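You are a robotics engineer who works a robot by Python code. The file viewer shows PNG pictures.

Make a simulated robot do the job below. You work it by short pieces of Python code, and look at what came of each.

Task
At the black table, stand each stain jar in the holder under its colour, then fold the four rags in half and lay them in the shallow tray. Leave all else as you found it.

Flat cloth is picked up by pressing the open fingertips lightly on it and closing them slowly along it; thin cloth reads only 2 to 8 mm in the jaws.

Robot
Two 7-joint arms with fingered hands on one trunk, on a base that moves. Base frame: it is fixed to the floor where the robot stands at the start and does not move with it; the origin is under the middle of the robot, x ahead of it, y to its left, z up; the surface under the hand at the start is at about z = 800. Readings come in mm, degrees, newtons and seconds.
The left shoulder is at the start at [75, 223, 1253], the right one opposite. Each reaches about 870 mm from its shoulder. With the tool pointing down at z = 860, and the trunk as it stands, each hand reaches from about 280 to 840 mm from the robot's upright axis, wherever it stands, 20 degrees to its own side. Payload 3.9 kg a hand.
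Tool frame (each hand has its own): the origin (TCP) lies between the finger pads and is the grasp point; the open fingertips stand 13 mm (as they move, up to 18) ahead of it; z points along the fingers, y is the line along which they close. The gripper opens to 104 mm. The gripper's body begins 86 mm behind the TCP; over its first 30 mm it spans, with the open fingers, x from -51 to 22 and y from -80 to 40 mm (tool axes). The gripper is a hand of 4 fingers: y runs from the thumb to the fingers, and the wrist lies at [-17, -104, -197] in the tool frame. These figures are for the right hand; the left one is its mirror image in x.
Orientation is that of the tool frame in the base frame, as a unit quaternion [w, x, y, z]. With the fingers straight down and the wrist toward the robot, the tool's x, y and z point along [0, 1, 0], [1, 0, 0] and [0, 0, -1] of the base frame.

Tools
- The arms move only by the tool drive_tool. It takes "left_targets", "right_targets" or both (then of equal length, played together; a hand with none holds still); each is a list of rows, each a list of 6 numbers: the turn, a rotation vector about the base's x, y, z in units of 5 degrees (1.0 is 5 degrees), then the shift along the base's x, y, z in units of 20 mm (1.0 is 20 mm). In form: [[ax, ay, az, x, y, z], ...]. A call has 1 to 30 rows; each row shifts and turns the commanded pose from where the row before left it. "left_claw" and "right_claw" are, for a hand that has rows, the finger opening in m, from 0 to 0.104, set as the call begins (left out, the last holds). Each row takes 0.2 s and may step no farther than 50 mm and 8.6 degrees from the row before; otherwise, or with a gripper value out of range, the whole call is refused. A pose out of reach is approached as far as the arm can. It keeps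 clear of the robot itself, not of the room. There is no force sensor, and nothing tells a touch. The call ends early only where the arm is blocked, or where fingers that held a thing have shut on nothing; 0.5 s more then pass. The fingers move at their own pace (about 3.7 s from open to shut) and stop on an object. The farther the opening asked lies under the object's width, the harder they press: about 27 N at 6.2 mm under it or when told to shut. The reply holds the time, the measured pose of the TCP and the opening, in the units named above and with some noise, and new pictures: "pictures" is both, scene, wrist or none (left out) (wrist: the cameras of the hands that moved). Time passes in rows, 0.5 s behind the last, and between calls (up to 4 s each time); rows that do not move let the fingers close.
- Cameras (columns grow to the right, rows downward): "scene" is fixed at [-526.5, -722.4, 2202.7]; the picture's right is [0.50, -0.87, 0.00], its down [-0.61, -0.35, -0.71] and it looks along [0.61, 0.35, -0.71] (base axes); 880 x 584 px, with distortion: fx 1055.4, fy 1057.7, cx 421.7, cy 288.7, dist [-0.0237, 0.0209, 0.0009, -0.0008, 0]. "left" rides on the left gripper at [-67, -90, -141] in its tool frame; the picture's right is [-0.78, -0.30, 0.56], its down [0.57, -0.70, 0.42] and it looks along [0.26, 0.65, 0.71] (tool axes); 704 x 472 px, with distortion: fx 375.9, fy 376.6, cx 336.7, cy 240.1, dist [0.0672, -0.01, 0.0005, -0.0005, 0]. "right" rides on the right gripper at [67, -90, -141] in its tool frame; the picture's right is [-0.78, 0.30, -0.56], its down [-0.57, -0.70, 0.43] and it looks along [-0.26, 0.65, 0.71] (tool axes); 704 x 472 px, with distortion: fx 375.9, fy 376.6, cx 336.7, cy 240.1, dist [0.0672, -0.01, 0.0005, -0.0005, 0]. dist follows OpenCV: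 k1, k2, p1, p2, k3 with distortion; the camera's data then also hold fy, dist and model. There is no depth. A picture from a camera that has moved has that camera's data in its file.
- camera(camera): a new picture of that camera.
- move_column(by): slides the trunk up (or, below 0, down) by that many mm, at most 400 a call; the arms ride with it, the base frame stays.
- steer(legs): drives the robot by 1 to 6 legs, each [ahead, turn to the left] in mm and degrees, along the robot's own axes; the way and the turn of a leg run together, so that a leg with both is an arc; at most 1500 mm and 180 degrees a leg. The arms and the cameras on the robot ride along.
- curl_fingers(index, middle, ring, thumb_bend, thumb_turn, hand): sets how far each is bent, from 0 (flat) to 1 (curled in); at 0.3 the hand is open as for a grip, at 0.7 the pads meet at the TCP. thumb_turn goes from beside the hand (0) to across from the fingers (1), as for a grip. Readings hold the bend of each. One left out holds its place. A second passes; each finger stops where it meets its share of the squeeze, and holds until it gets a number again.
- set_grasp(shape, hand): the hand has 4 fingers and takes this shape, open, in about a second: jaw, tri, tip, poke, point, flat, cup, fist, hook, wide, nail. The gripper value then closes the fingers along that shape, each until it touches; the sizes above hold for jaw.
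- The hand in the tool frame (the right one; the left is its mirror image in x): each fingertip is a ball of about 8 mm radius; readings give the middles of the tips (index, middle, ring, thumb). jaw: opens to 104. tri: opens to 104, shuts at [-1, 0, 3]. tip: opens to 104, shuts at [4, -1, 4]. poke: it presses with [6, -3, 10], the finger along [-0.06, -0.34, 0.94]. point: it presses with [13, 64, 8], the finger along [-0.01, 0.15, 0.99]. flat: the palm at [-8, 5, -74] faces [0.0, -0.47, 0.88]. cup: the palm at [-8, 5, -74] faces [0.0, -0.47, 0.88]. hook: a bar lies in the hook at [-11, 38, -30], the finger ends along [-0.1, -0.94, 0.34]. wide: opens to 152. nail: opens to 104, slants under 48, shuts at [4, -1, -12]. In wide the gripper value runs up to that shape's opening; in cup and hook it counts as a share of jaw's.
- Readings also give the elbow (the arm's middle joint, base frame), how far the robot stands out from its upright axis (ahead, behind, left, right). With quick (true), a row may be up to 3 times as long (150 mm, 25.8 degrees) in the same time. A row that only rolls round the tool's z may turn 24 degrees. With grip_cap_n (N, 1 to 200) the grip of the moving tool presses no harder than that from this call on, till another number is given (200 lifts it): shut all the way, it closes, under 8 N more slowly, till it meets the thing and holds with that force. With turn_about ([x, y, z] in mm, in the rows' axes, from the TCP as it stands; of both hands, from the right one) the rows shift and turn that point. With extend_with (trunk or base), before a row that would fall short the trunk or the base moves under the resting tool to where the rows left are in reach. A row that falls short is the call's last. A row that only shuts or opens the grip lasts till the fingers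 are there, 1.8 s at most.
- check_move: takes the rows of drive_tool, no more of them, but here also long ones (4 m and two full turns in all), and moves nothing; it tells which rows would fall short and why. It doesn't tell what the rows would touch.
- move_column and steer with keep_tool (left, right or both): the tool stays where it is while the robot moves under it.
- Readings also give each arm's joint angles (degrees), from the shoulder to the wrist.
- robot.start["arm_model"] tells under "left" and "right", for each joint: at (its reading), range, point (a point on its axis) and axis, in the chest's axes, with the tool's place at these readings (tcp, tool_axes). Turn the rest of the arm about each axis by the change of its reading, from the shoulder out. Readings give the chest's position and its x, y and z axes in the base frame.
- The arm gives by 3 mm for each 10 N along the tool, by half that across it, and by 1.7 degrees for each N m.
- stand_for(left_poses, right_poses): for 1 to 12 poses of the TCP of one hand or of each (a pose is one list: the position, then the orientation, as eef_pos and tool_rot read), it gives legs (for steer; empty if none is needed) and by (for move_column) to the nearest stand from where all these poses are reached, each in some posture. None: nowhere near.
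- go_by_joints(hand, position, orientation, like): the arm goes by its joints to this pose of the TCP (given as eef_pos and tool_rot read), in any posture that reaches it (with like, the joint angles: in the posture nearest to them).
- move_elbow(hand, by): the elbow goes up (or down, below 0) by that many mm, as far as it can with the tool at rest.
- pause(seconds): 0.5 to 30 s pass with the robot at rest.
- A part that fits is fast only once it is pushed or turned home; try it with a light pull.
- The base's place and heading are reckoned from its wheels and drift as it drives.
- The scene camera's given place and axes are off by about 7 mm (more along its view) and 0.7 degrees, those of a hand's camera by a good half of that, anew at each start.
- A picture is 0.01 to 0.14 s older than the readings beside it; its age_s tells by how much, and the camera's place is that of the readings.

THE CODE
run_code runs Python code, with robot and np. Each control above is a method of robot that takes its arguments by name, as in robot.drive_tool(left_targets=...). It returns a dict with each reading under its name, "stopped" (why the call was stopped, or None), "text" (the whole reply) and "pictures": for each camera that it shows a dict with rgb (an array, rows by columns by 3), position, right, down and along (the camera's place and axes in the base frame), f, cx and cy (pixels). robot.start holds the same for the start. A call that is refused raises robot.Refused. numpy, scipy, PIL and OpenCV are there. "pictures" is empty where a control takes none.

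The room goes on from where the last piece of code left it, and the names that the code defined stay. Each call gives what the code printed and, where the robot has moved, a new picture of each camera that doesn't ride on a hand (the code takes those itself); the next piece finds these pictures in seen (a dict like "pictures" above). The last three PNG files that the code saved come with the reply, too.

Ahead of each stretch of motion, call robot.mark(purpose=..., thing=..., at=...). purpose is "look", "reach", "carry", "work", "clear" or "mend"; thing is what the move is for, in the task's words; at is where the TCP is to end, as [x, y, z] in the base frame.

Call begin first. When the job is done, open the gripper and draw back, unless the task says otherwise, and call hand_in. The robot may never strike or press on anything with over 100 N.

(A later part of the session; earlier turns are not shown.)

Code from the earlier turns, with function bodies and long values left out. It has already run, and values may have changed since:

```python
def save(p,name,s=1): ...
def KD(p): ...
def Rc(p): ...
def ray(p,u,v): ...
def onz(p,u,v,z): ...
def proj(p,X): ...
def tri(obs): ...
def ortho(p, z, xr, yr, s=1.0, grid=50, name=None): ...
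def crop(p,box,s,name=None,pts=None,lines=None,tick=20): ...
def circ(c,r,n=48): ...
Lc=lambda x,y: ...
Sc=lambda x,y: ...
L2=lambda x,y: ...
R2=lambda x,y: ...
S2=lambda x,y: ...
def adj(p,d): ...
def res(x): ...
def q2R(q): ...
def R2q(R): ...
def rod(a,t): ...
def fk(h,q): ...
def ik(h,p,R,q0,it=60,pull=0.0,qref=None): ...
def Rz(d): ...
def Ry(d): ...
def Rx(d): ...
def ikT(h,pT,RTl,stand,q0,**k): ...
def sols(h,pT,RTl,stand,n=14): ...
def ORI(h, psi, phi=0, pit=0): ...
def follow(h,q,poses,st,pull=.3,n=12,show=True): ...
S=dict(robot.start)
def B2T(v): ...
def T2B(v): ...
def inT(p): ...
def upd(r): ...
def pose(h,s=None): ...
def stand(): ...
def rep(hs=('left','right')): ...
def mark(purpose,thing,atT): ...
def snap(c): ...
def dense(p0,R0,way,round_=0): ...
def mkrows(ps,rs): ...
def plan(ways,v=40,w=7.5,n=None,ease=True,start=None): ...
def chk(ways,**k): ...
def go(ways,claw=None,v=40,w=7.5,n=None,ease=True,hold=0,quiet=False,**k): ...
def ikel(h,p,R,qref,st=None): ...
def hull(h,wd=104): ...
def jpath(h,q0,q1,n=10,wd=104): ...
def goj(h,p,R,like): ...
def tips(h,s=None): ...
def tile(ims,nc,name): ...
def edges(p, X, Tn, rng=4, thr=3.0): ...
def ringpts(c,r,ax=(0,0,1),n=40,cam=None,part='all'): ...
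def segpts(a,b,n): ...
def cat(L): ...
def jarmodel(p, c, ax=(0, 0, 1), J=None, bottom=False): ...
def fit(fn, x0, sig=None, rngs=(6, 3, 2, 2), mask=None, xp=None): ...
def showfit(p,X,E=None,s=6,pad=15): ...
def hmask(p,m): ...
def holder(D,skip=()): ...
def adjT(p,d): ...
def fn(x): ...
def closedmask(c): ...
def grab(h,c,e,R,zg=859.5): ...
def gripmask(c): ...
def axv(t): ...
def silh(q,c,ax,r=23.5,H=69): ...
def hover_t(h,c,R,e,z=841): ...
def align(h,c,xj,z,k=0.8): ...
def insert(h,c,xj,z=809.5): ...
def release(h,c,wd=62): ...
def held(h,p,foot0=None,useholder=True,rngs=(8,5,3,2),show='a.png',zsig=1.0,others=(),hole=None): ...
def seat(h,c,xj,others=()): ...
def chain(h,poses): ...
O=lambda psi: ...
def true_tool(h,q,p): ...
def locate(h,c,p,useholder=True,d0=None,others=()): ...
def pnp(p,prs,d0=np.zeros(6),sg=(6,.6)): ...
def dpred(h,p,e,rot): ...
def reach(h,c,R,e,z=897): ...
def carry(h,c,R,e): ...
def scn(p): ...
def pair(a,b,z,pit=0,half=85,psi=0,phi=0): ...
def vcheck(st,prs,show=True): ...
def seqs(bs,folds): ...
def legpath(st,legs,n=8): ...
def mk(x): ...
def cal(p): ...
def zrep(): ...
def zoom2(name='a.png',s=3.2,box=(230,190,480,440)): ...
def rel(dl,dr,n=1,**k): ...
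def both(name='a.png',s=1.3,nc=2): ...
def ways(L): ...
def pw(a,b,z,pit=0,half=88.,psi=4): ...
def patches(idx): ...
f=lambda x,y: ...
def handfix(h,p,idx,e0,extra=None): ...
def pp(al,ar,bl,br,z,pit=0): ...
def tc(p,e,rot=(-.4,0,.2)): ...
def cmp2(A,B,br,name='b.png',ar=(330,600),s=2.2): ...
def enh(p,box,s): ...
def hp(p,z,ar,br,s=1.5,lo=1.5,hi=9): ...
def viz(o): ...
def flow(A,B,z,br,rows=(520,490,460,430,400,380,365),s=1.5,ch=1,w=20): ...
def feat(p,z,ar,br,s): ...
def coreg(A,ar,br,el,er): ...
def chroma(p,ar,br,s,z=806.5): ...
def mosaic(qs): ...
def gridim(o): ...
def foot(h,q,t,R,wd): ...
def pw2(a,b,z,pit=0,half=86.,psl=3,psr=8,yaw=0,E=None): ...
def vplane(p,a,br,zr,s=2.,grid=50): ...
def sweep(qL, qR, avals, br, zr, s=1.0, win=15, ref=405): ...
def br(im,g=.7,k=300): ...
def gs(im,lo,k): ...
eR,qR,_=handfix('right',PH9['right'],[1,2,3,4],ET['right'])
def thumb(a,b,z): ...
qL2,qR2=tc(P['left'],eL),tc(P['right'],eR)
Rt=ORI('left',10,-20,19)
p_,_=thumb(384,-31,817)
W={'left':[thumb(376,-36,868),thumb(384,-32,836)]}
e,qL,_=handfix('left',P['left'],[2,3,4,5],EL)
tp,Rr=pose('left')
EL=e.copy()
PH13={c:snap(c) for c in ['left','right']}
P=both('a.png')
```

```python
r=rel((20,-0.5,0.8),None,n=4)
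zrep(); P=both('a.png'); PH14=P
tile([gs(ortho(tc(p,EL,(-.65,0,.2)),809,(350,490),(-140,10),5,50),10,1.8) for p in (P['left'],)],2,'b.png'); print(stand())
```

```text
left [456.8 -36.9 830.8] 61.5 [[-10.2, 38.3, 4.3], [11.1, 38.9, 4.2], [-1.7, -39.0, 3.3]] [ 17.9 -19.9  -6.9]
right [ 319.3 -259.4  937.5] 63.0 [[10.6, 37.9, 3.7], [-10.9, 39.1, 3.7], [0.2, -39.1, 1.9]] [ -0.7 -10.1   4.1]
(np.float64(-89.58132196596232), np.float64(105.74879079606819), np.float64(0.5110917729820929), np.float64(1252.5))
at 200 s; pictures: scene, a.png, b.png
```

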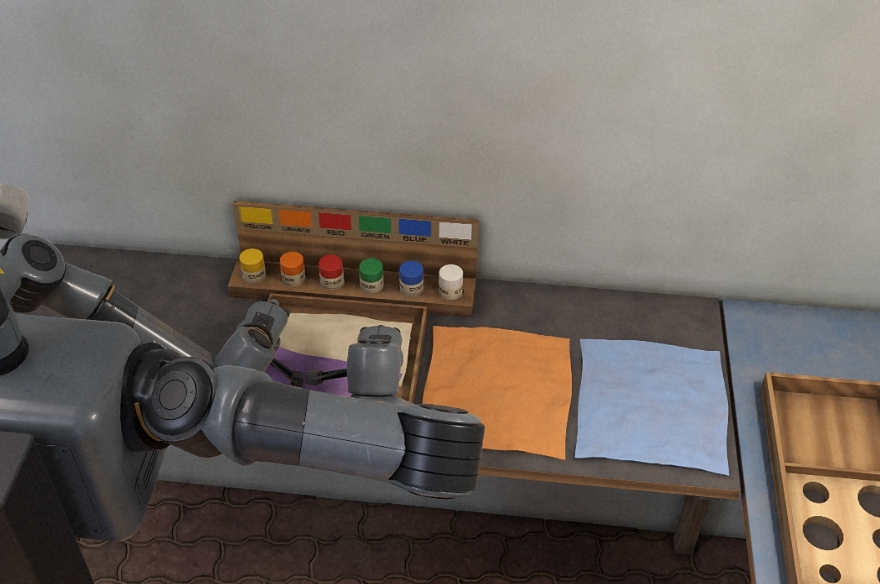

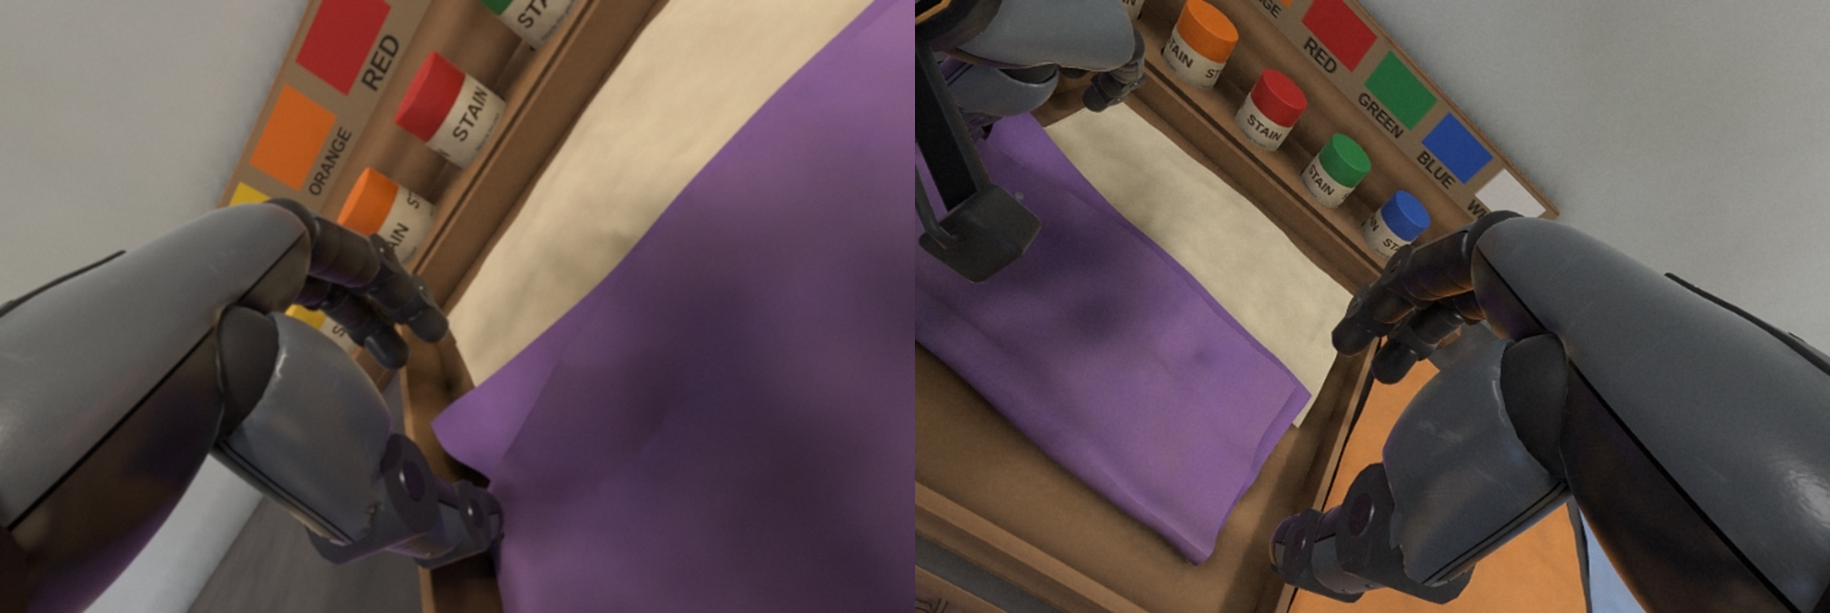

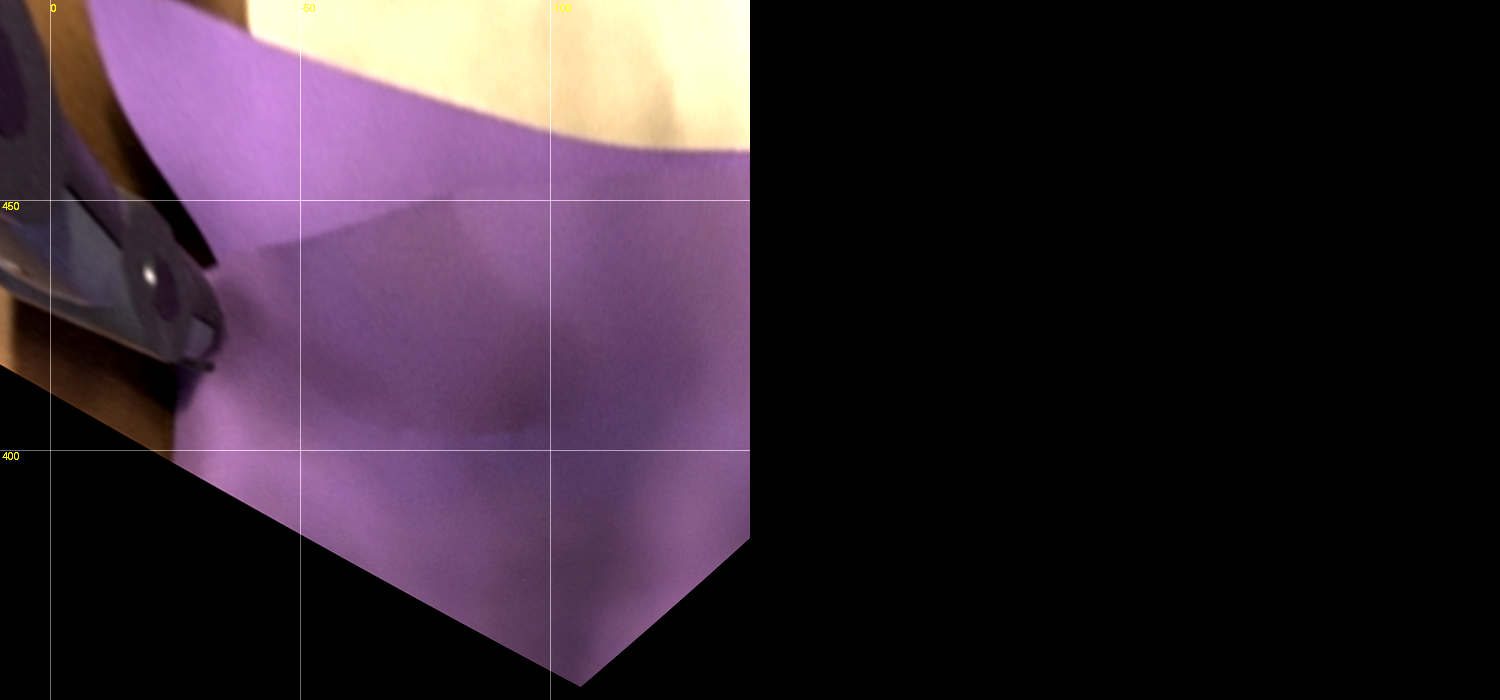

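```python
qL3=tc(PH14['left'],EL,(-.65,0,.2)); qR3=tc(PH14['right'],eR,(0,0,.1))
tile([gs(crop(PH14['left'],(300,270,440,410),6),10,2),gs(crop(PH14['right'],(30,60,170,200),6),10,2)],2,'b.png')
print(tri([(qL3,332,328.5),(qR3,87,86)]))
s=snap('scene'); crop(s,(220,280,440,460),5).save('c.png')
```

```text
(array([438.1, -47.4, 841.8]), [2.9, 2.9])
at 200 s; pictures: b.png, c.png
```

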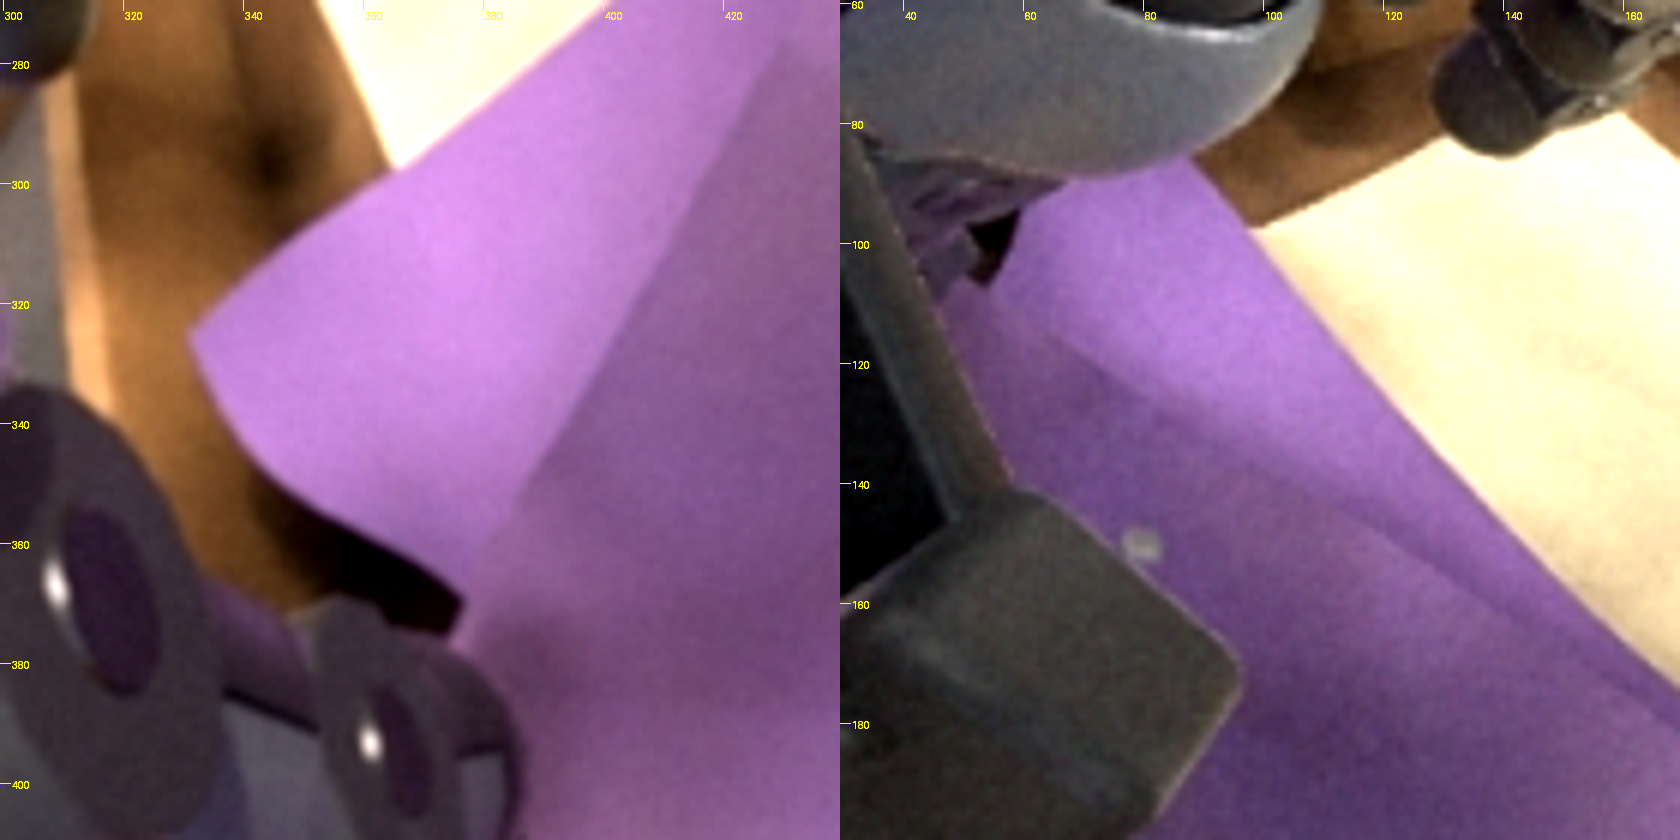

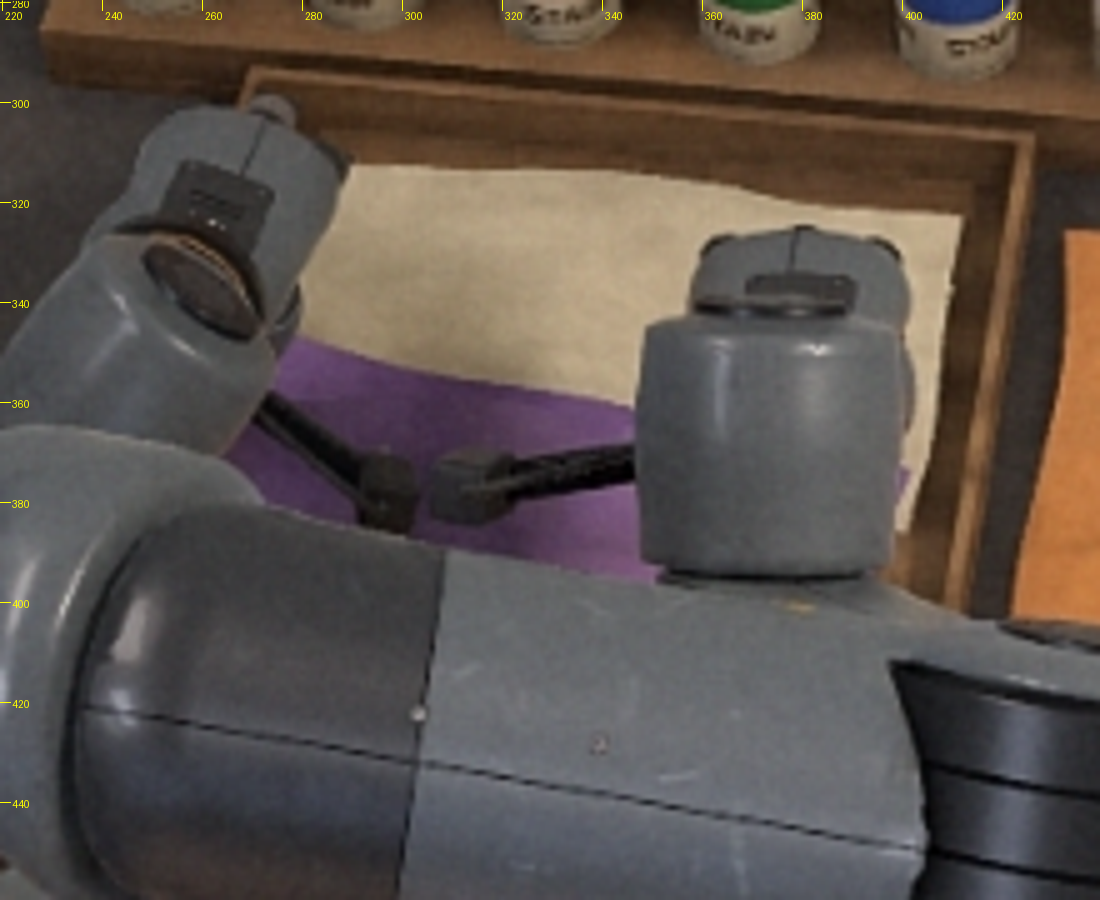

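```python
mark('mend','purple rag, set it back',thumb(395,-33,817)[0])
r=rel((-26,-2.0,0.0),None,n=4)
EE={'left':np.array([-1.8,-2.8,4.5]),'right':np.array([-6.,6.6,-2.5])}
W={'left':[thumb(390,-36,842),pw2(335,-158,885,4,87,4,4,E=EE)['left']],'right':[pw2(322,-158,915,7,89,4,4,E=EE)['right'],pw2(325,-158,885,4,87,4,4,E=EE)['right']]}
mark('mend','purple rag, grip its fold again',W['right'][-1][0])
go(W,claw={'left':28,'right':28},v=20)
P=both('a.png'); PH15=P
eL,qL,_=handfix('left',P['left'],[1,2,3],EE['left'])
eR,qR,_=handfix('right',P['right'],[2,3,4],EE['right'])
tile([gs(ortho(qL,815,(260,500),(-310,0),2.9,50),10,1.4),gs(ortho(qR,815,(260,500),(-310,0),2.9,50),10,1.4)],2,'b.png')
```

```text
left [335.4 -67.8 877.9] y [0.99, -0.07, 0.07] z [0.07, 0.0, -1.0] w 27.7 q [74.0, 10.0, -101.0, 101.0, 28.0, -85.0, 117.0] el [ 271.  288. 1168.]
right [ 331.2 -252.2  887.4] y [0.99, 0.07, 0.07] z [0.07, 0.0, -1.0] w 28.8 q [-36.0, 97.0, -14.0, 127.0, -1.0, -24.0, 90.0] el [ -36. -405. 1280.]
t 203.3 stand [ -87.6  105.5    0.5 1253.1]
left [-1.13, -18.26, 6.55, -0.43, 0.03, 0.38] (15, 0.07) true [334.  -85.  884.5] e [ -1.5 -17.2   6.6]
right [4.03, 19.63, -2.46, -0.2, 0.02, 0.23] (16, 0.05) true [ 327.4 -232.6  884.7] e [-3.8 19.7 -2.7]
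at 203 s; pictures: scene, a.png, b.png
```

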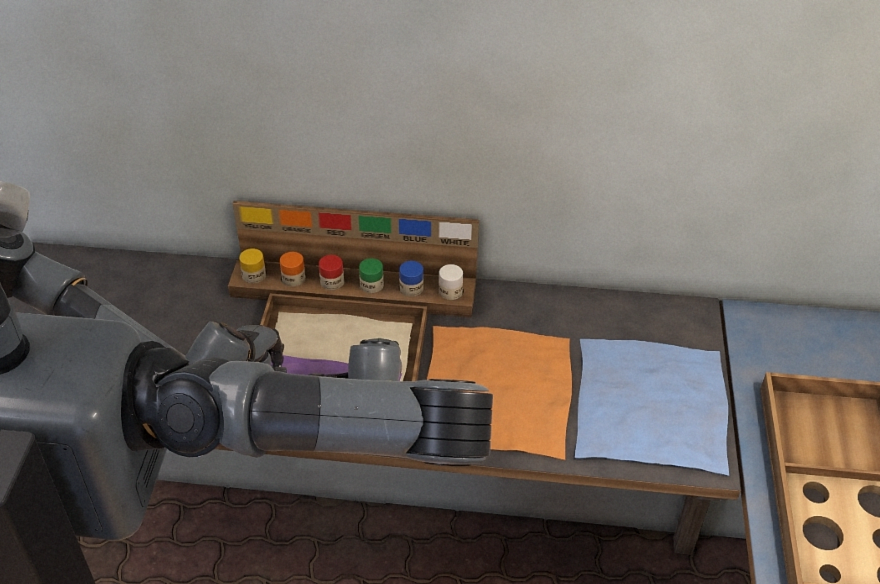

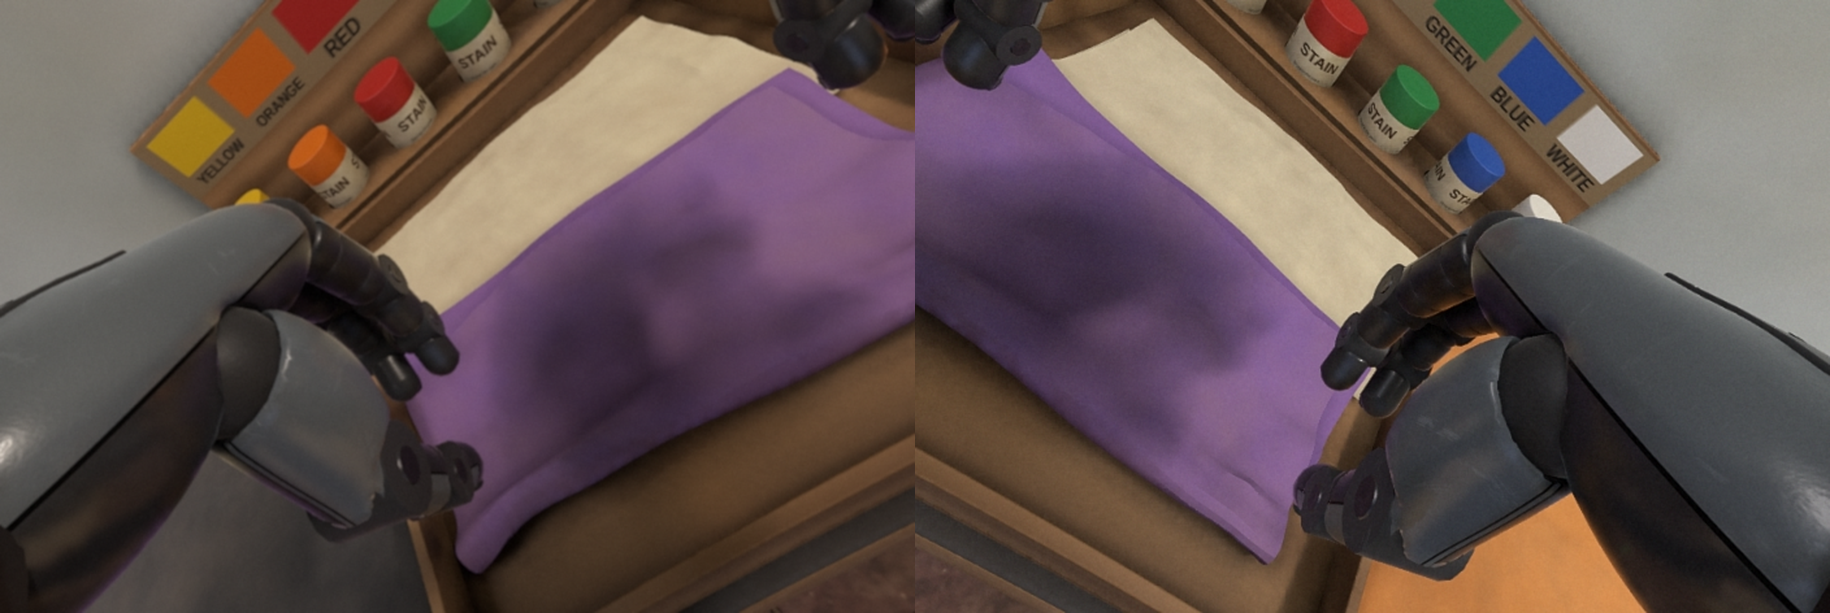

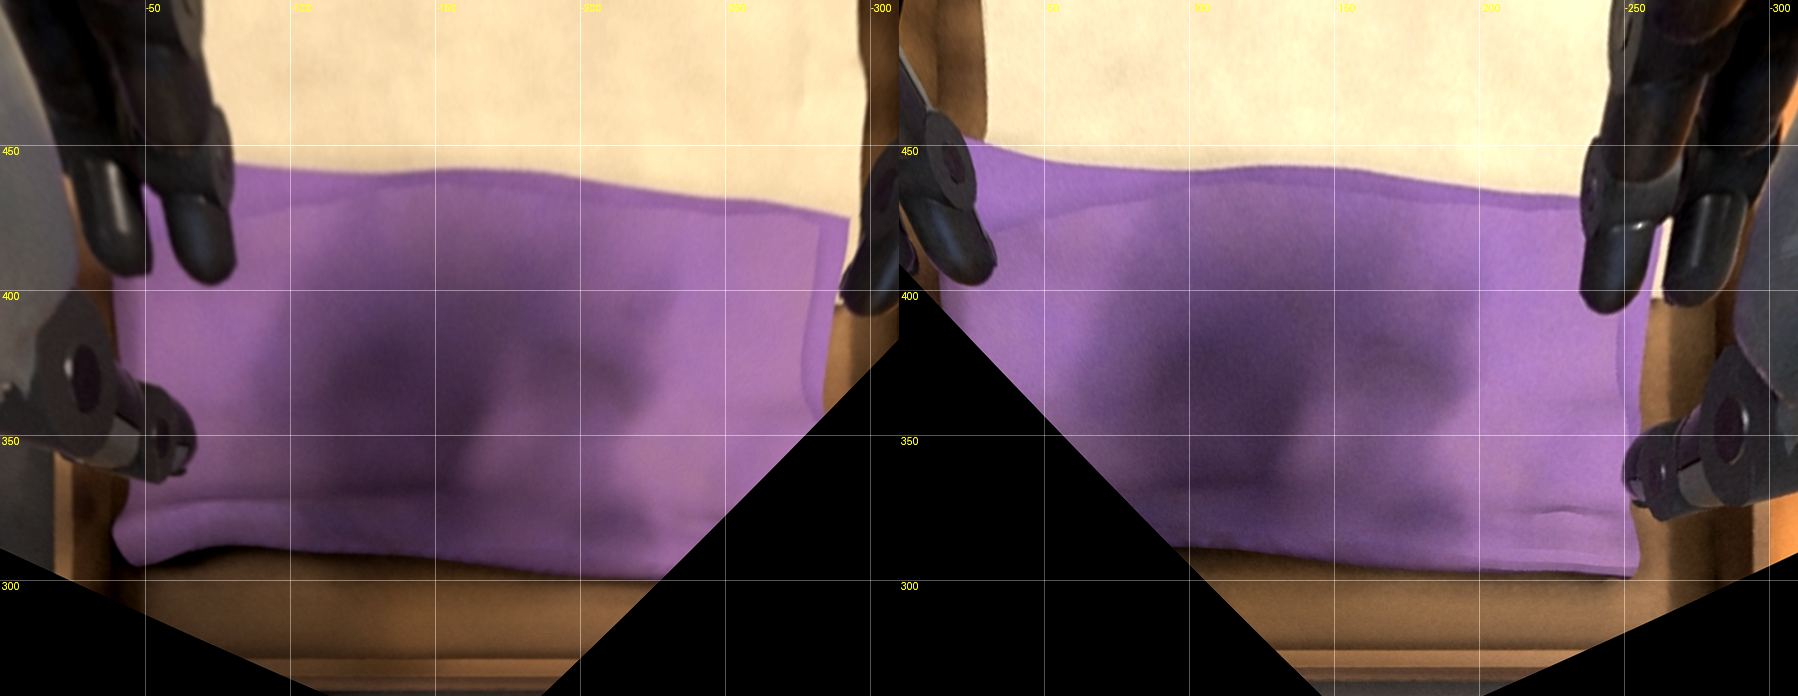

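```python
eL,qL,_=handfix('left',PH15['left'],[3,4,5],EE['left'])
eR,qR,_=handfix('right',PH15['right'],[0,1,2],EE['right'])
tile([gs(ortho(qL,815,(260,500),(-310,0),2.9,50),10,1.4),gs(ortho(qR,815,(260,500),(-310,0),2.9,50),10,1.4)],2,'b.png')
X_=[]
```

```text
left [-0.11, -2.53, 5.35, -0.67, -0.1, 0.32] (80, 0.1) true [335.3 -70.  883.3] e [-0.1 -2.2  5.4]
right [1.28, 4.33, -2.39, -0.07, -0.05, 0.31] (80, 0.09) true [ 324.9 -247.4  884.8] e [-6.3  4.8 -2.6]
at 203 s; pictures: b.png
```

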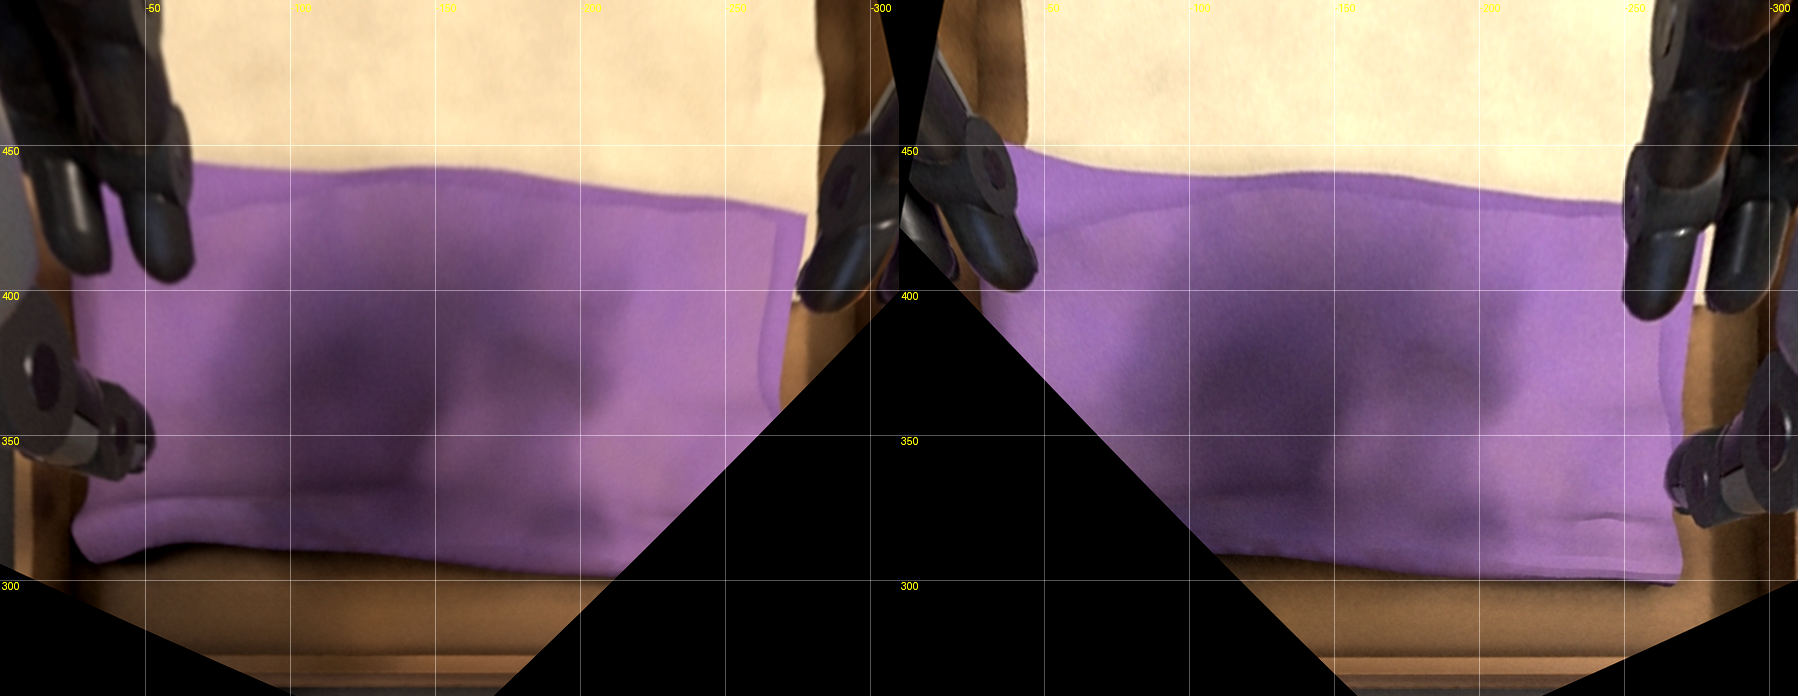

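```python
EE={'left':np.array([-0.6,-2.4,5.0]),'right':np.array([-6.1,5.0,-2.2])}
def pq(al,bl,zl,ar,br_,zr,pit,psl=4,psr=4,yaw=0,E=None):
    E=E or EE
    return {'left':(np.array([al,bl,zl],float)-E['left'],Rz(yaw)@Ry(-pit)@ORI('left',psl)),'right':(np.array([ar,br_,zr],float)-E['right'],Rz(yaw)@Ry(-pit)@ORI('right',psr))}
G=pq(323,-65,820.3,312,-238,820.3,6,4,4,-2)
mark('mend','purple rag, grip its fold again',G['right'][0])
go(ways([pq(324,-65,838,313,-238,838,6,4,4,-2),G]),v=12)
print(G['left'][0],G['right'][0]); zrep(); P=zoom2('a.png')
```

```text
left [323.  -64.3 818.7] y [0.99, -0.1, 0.1] z [0.1, -0.01, -0.99] w 27.6 q [70.0, 6.0, -109.0, 95.0, 20.0, -80.0, 121.0] el [ 257.  282. 1140.]
right [ 317.7 -242.1  823.6] y [0.99, 0.04, 0.1] z [0.1, -0.0, -1.0] w 28.8 q [-27.0, 80.0, -28.0, 121.0, -10.0, -28.0, 83.0] el [ -65. -397. 1193.]
t 205.1 stand [ -89.2  106.4    0.5 1252.7]
[323.6 -62.6 815.3] [ 318.1 -243.   822.5]
left [323.  -64.3 818.7] 27.6 [[-9.0, 21.5, 3.9], [10.9, 21.8, 3.3], [0.4, -21.3, 2.2]] [-0.1 -5.9 -5.9]
right [ 317.7 -242.1  823.6] 28.8 [[9.8, 21.1, 4.0], [-11.0, 22.3, 4.2], [-0.5, -22.7, 3.2]] [-0.3 -5.7  2.1]
at 205 s; pictures: scene, a.png
```

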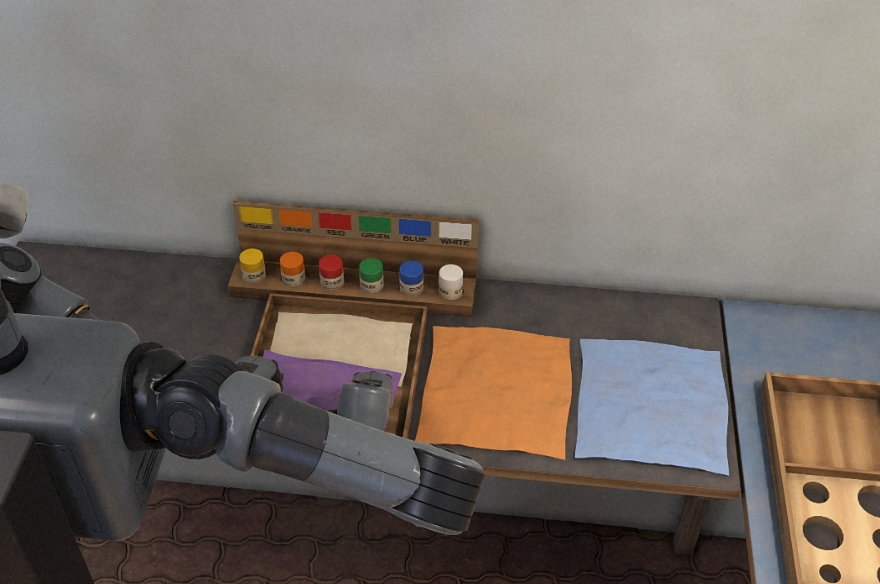

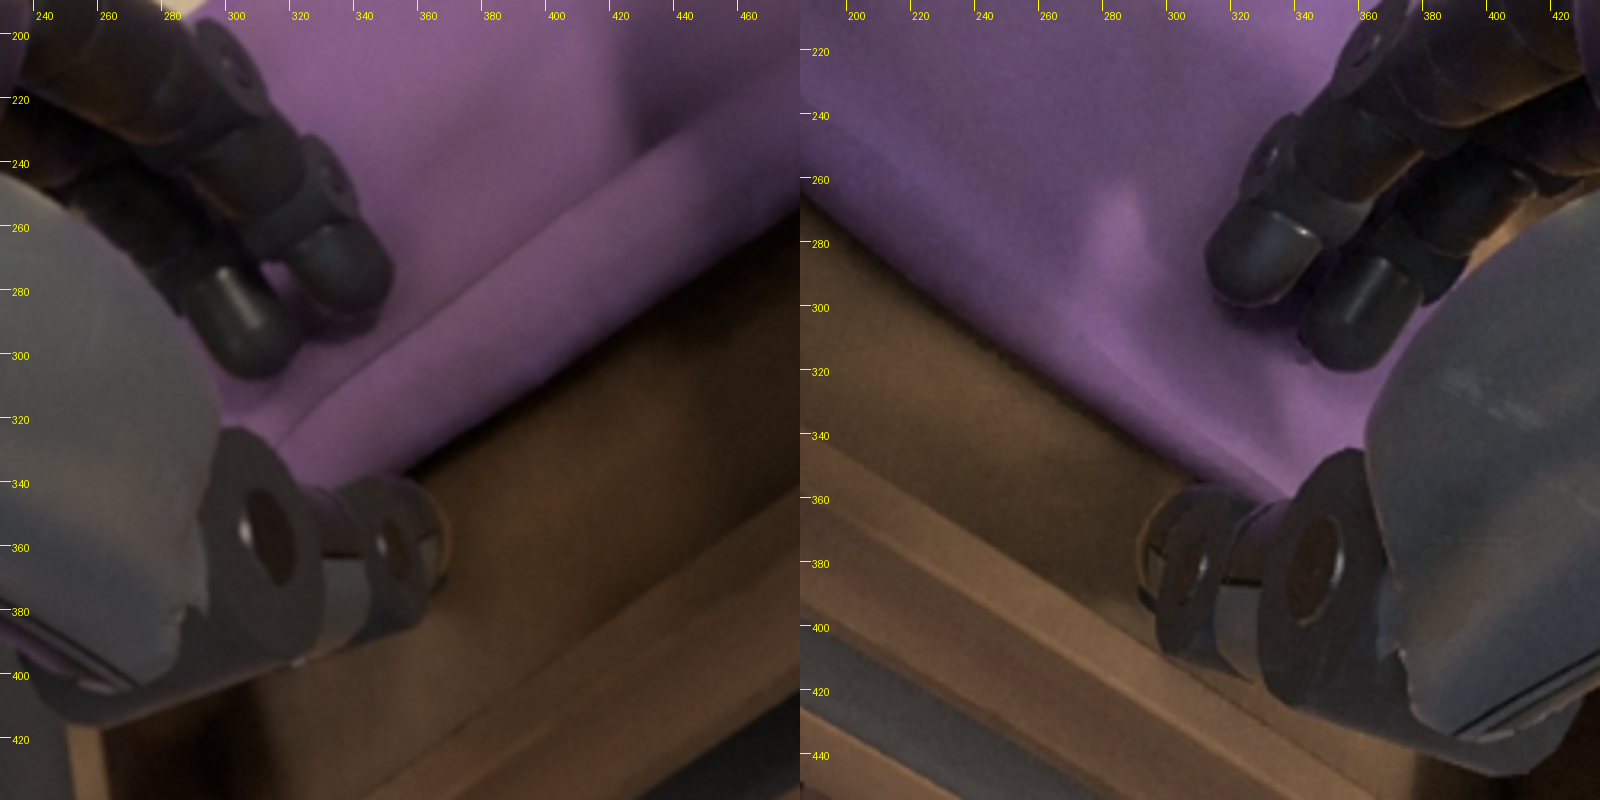

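```python
mark('mend','purple rag, grip its fold again',G['right'][0])
r=upd(robot.drive_tool(left_targets=[[0,0,0,0,0,3.0/20]]+[[0.]*6]*6,right_targets=[[0,0,0,0,0,0.8/20]]+[[0.]*6]*6,left_claw=0,right_claw=0,grip_cap_n=15))
print(r['stopped']); zrep(); P=zoom2('a.png')
```

```text
None
left [324.3 -63.2 819.2] 0.0 [[-7.5, 4.8, 5.0], [10.8, 5.5, 5.3], [-0.1, -10.1, 4.0]] [ 0.1 -6.  -5.9]
right [ 317.5 -242.2  823.6] 0.0 [[7.5, 3.9, 4.4], [-11.8, 4.9, 5.2], [-1.1, -11.0, 3.4]] [-0.2 -5.8  2.1]
at 207 s; pictures: scene, a.png
```

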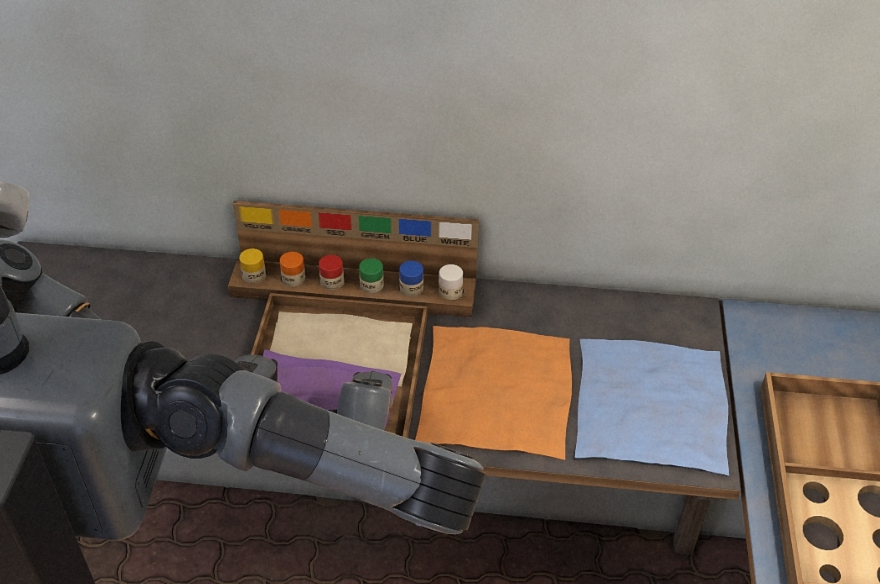

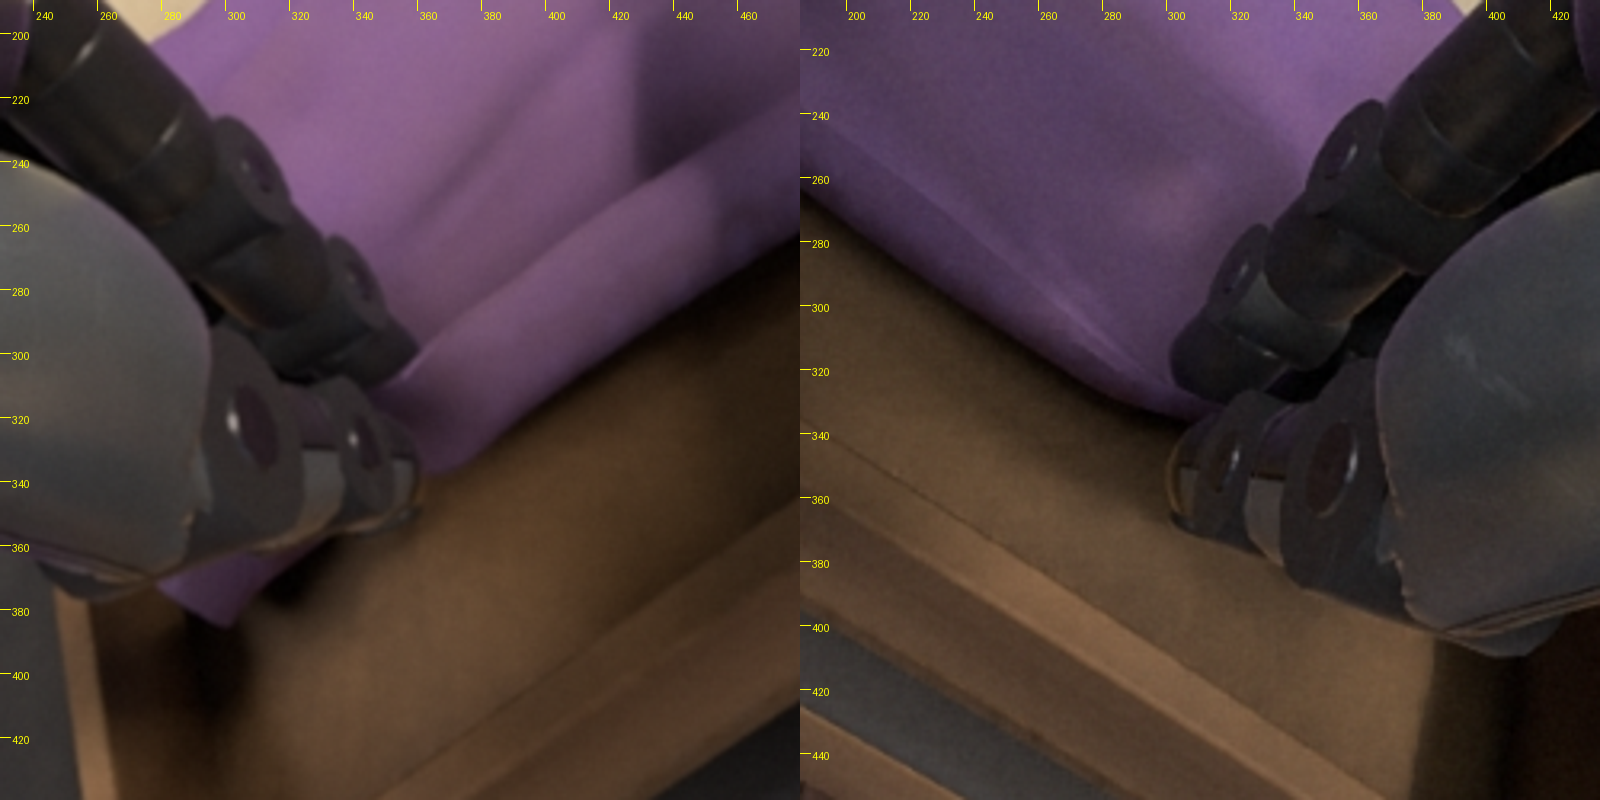

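```python
mark('mend','purple rag, lift the fold',[330,-243,846])
r=rel((10,0,20),(10,0,20),n=3)
zrep(); P=both('a.png'); P=zoom2('b.png')
```

```text
left [333.2 -63.  837.7] 0.0 [[-6.5, 4.0, 5.0], [10.8, 3.6, 3.5], [0.3, -8.3, 4.0]] [ 0.2 -5.9 -5.9]
right [ 328.3 -242.9  843.2] 0.0 [[6.3, 4.0, 3.5], [-11.2, 2.6, 4.7], [-0.5, -9.9, 3.4]] [-0.2 -5.8  2.1]
at 208 s; pictures: scene, a.png, b.png
```

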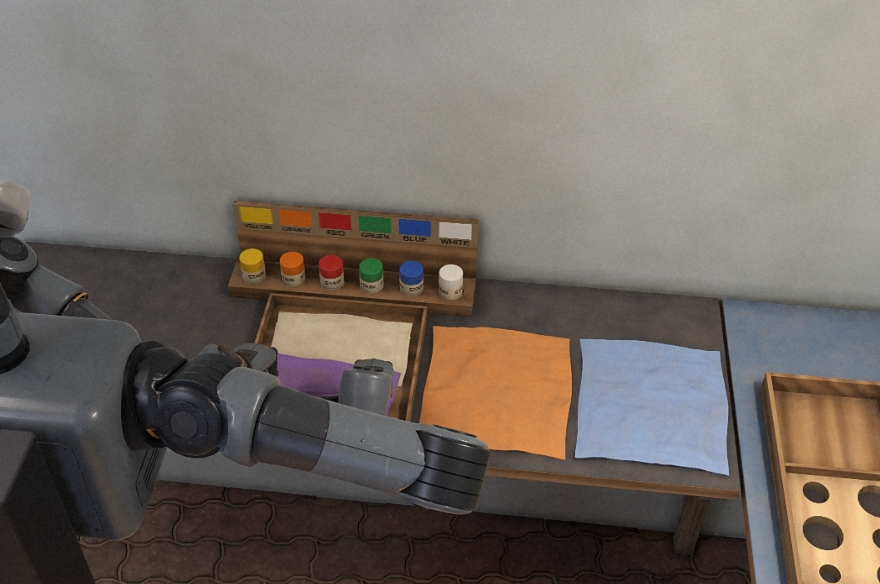

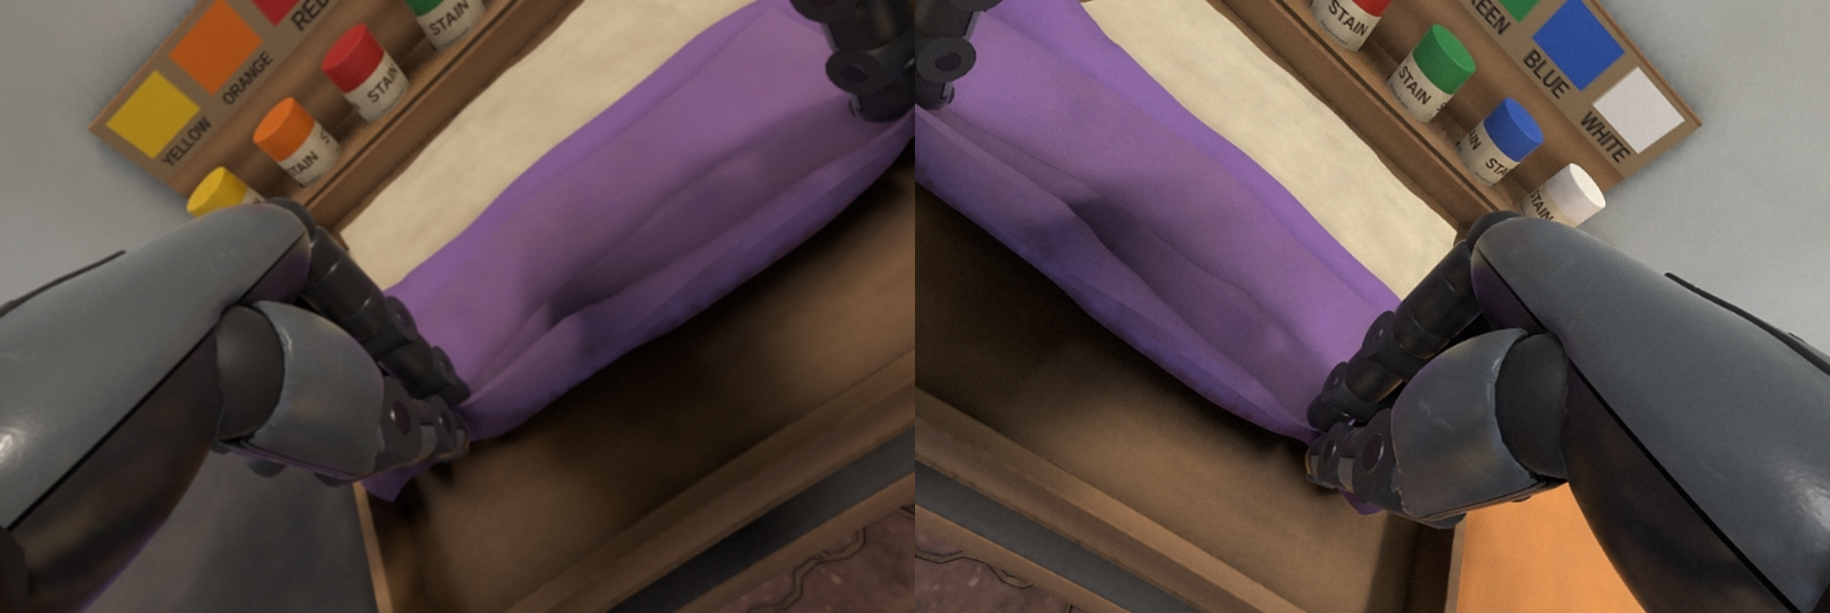

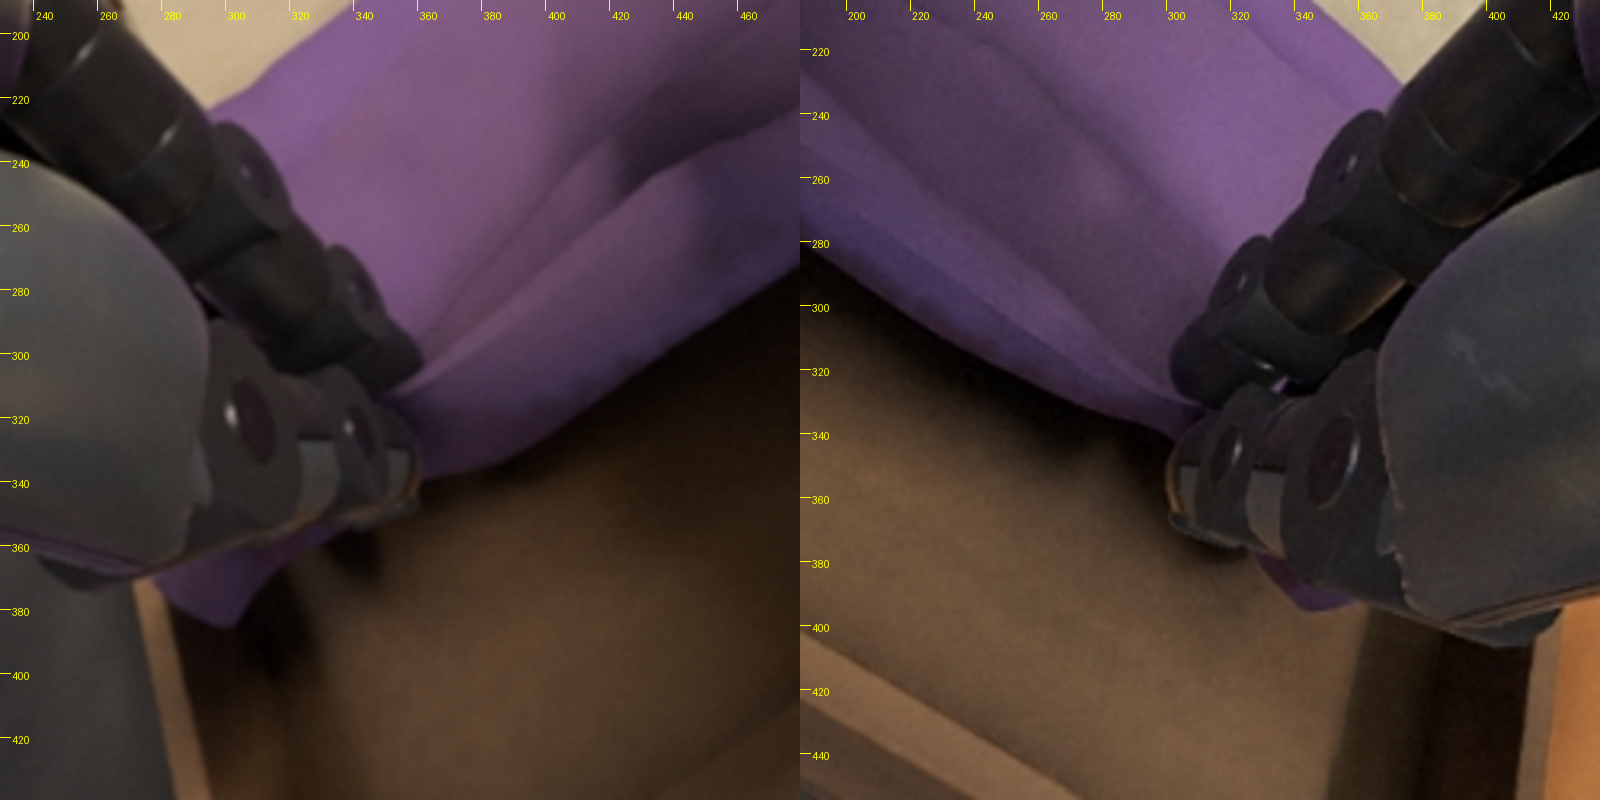

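```python
PH16={c:snap(c) for c in ['left','right']}
eL,qL,_=handfix('left',PH16['left'],[3,4,5],EE['left'])
eR,qR,_=handfix('right',PH16['right'],[0,1,2],EE['right'])
s=snap('scene')
tile([gs(ortho(qL,817,(280,480),(-310,0),2.9,50),30,2.0),gs(ortho(qR,817,(280,480),(-310,0),2.9,50),30,2.0),gs(ortho(scn(s),817,(280,480),(-310,0),2.9,50),10,1.6)],2,'b.png')
```

```text
left [0.97, -3.09, 4.75, -0.61, -0.12, 0.4] (68, 0.12) true [334.2 -65.3 842.6] e [ 1.  -2.4  4.9]
right [3.35, 6.17, -1.86, -0.1, -0.05, 0.16] (63, 0.11) true [ 323.9 -236.3  840.9] e [-4.4  6.6 -2.3]
at 208 s; pictures: b.png
```

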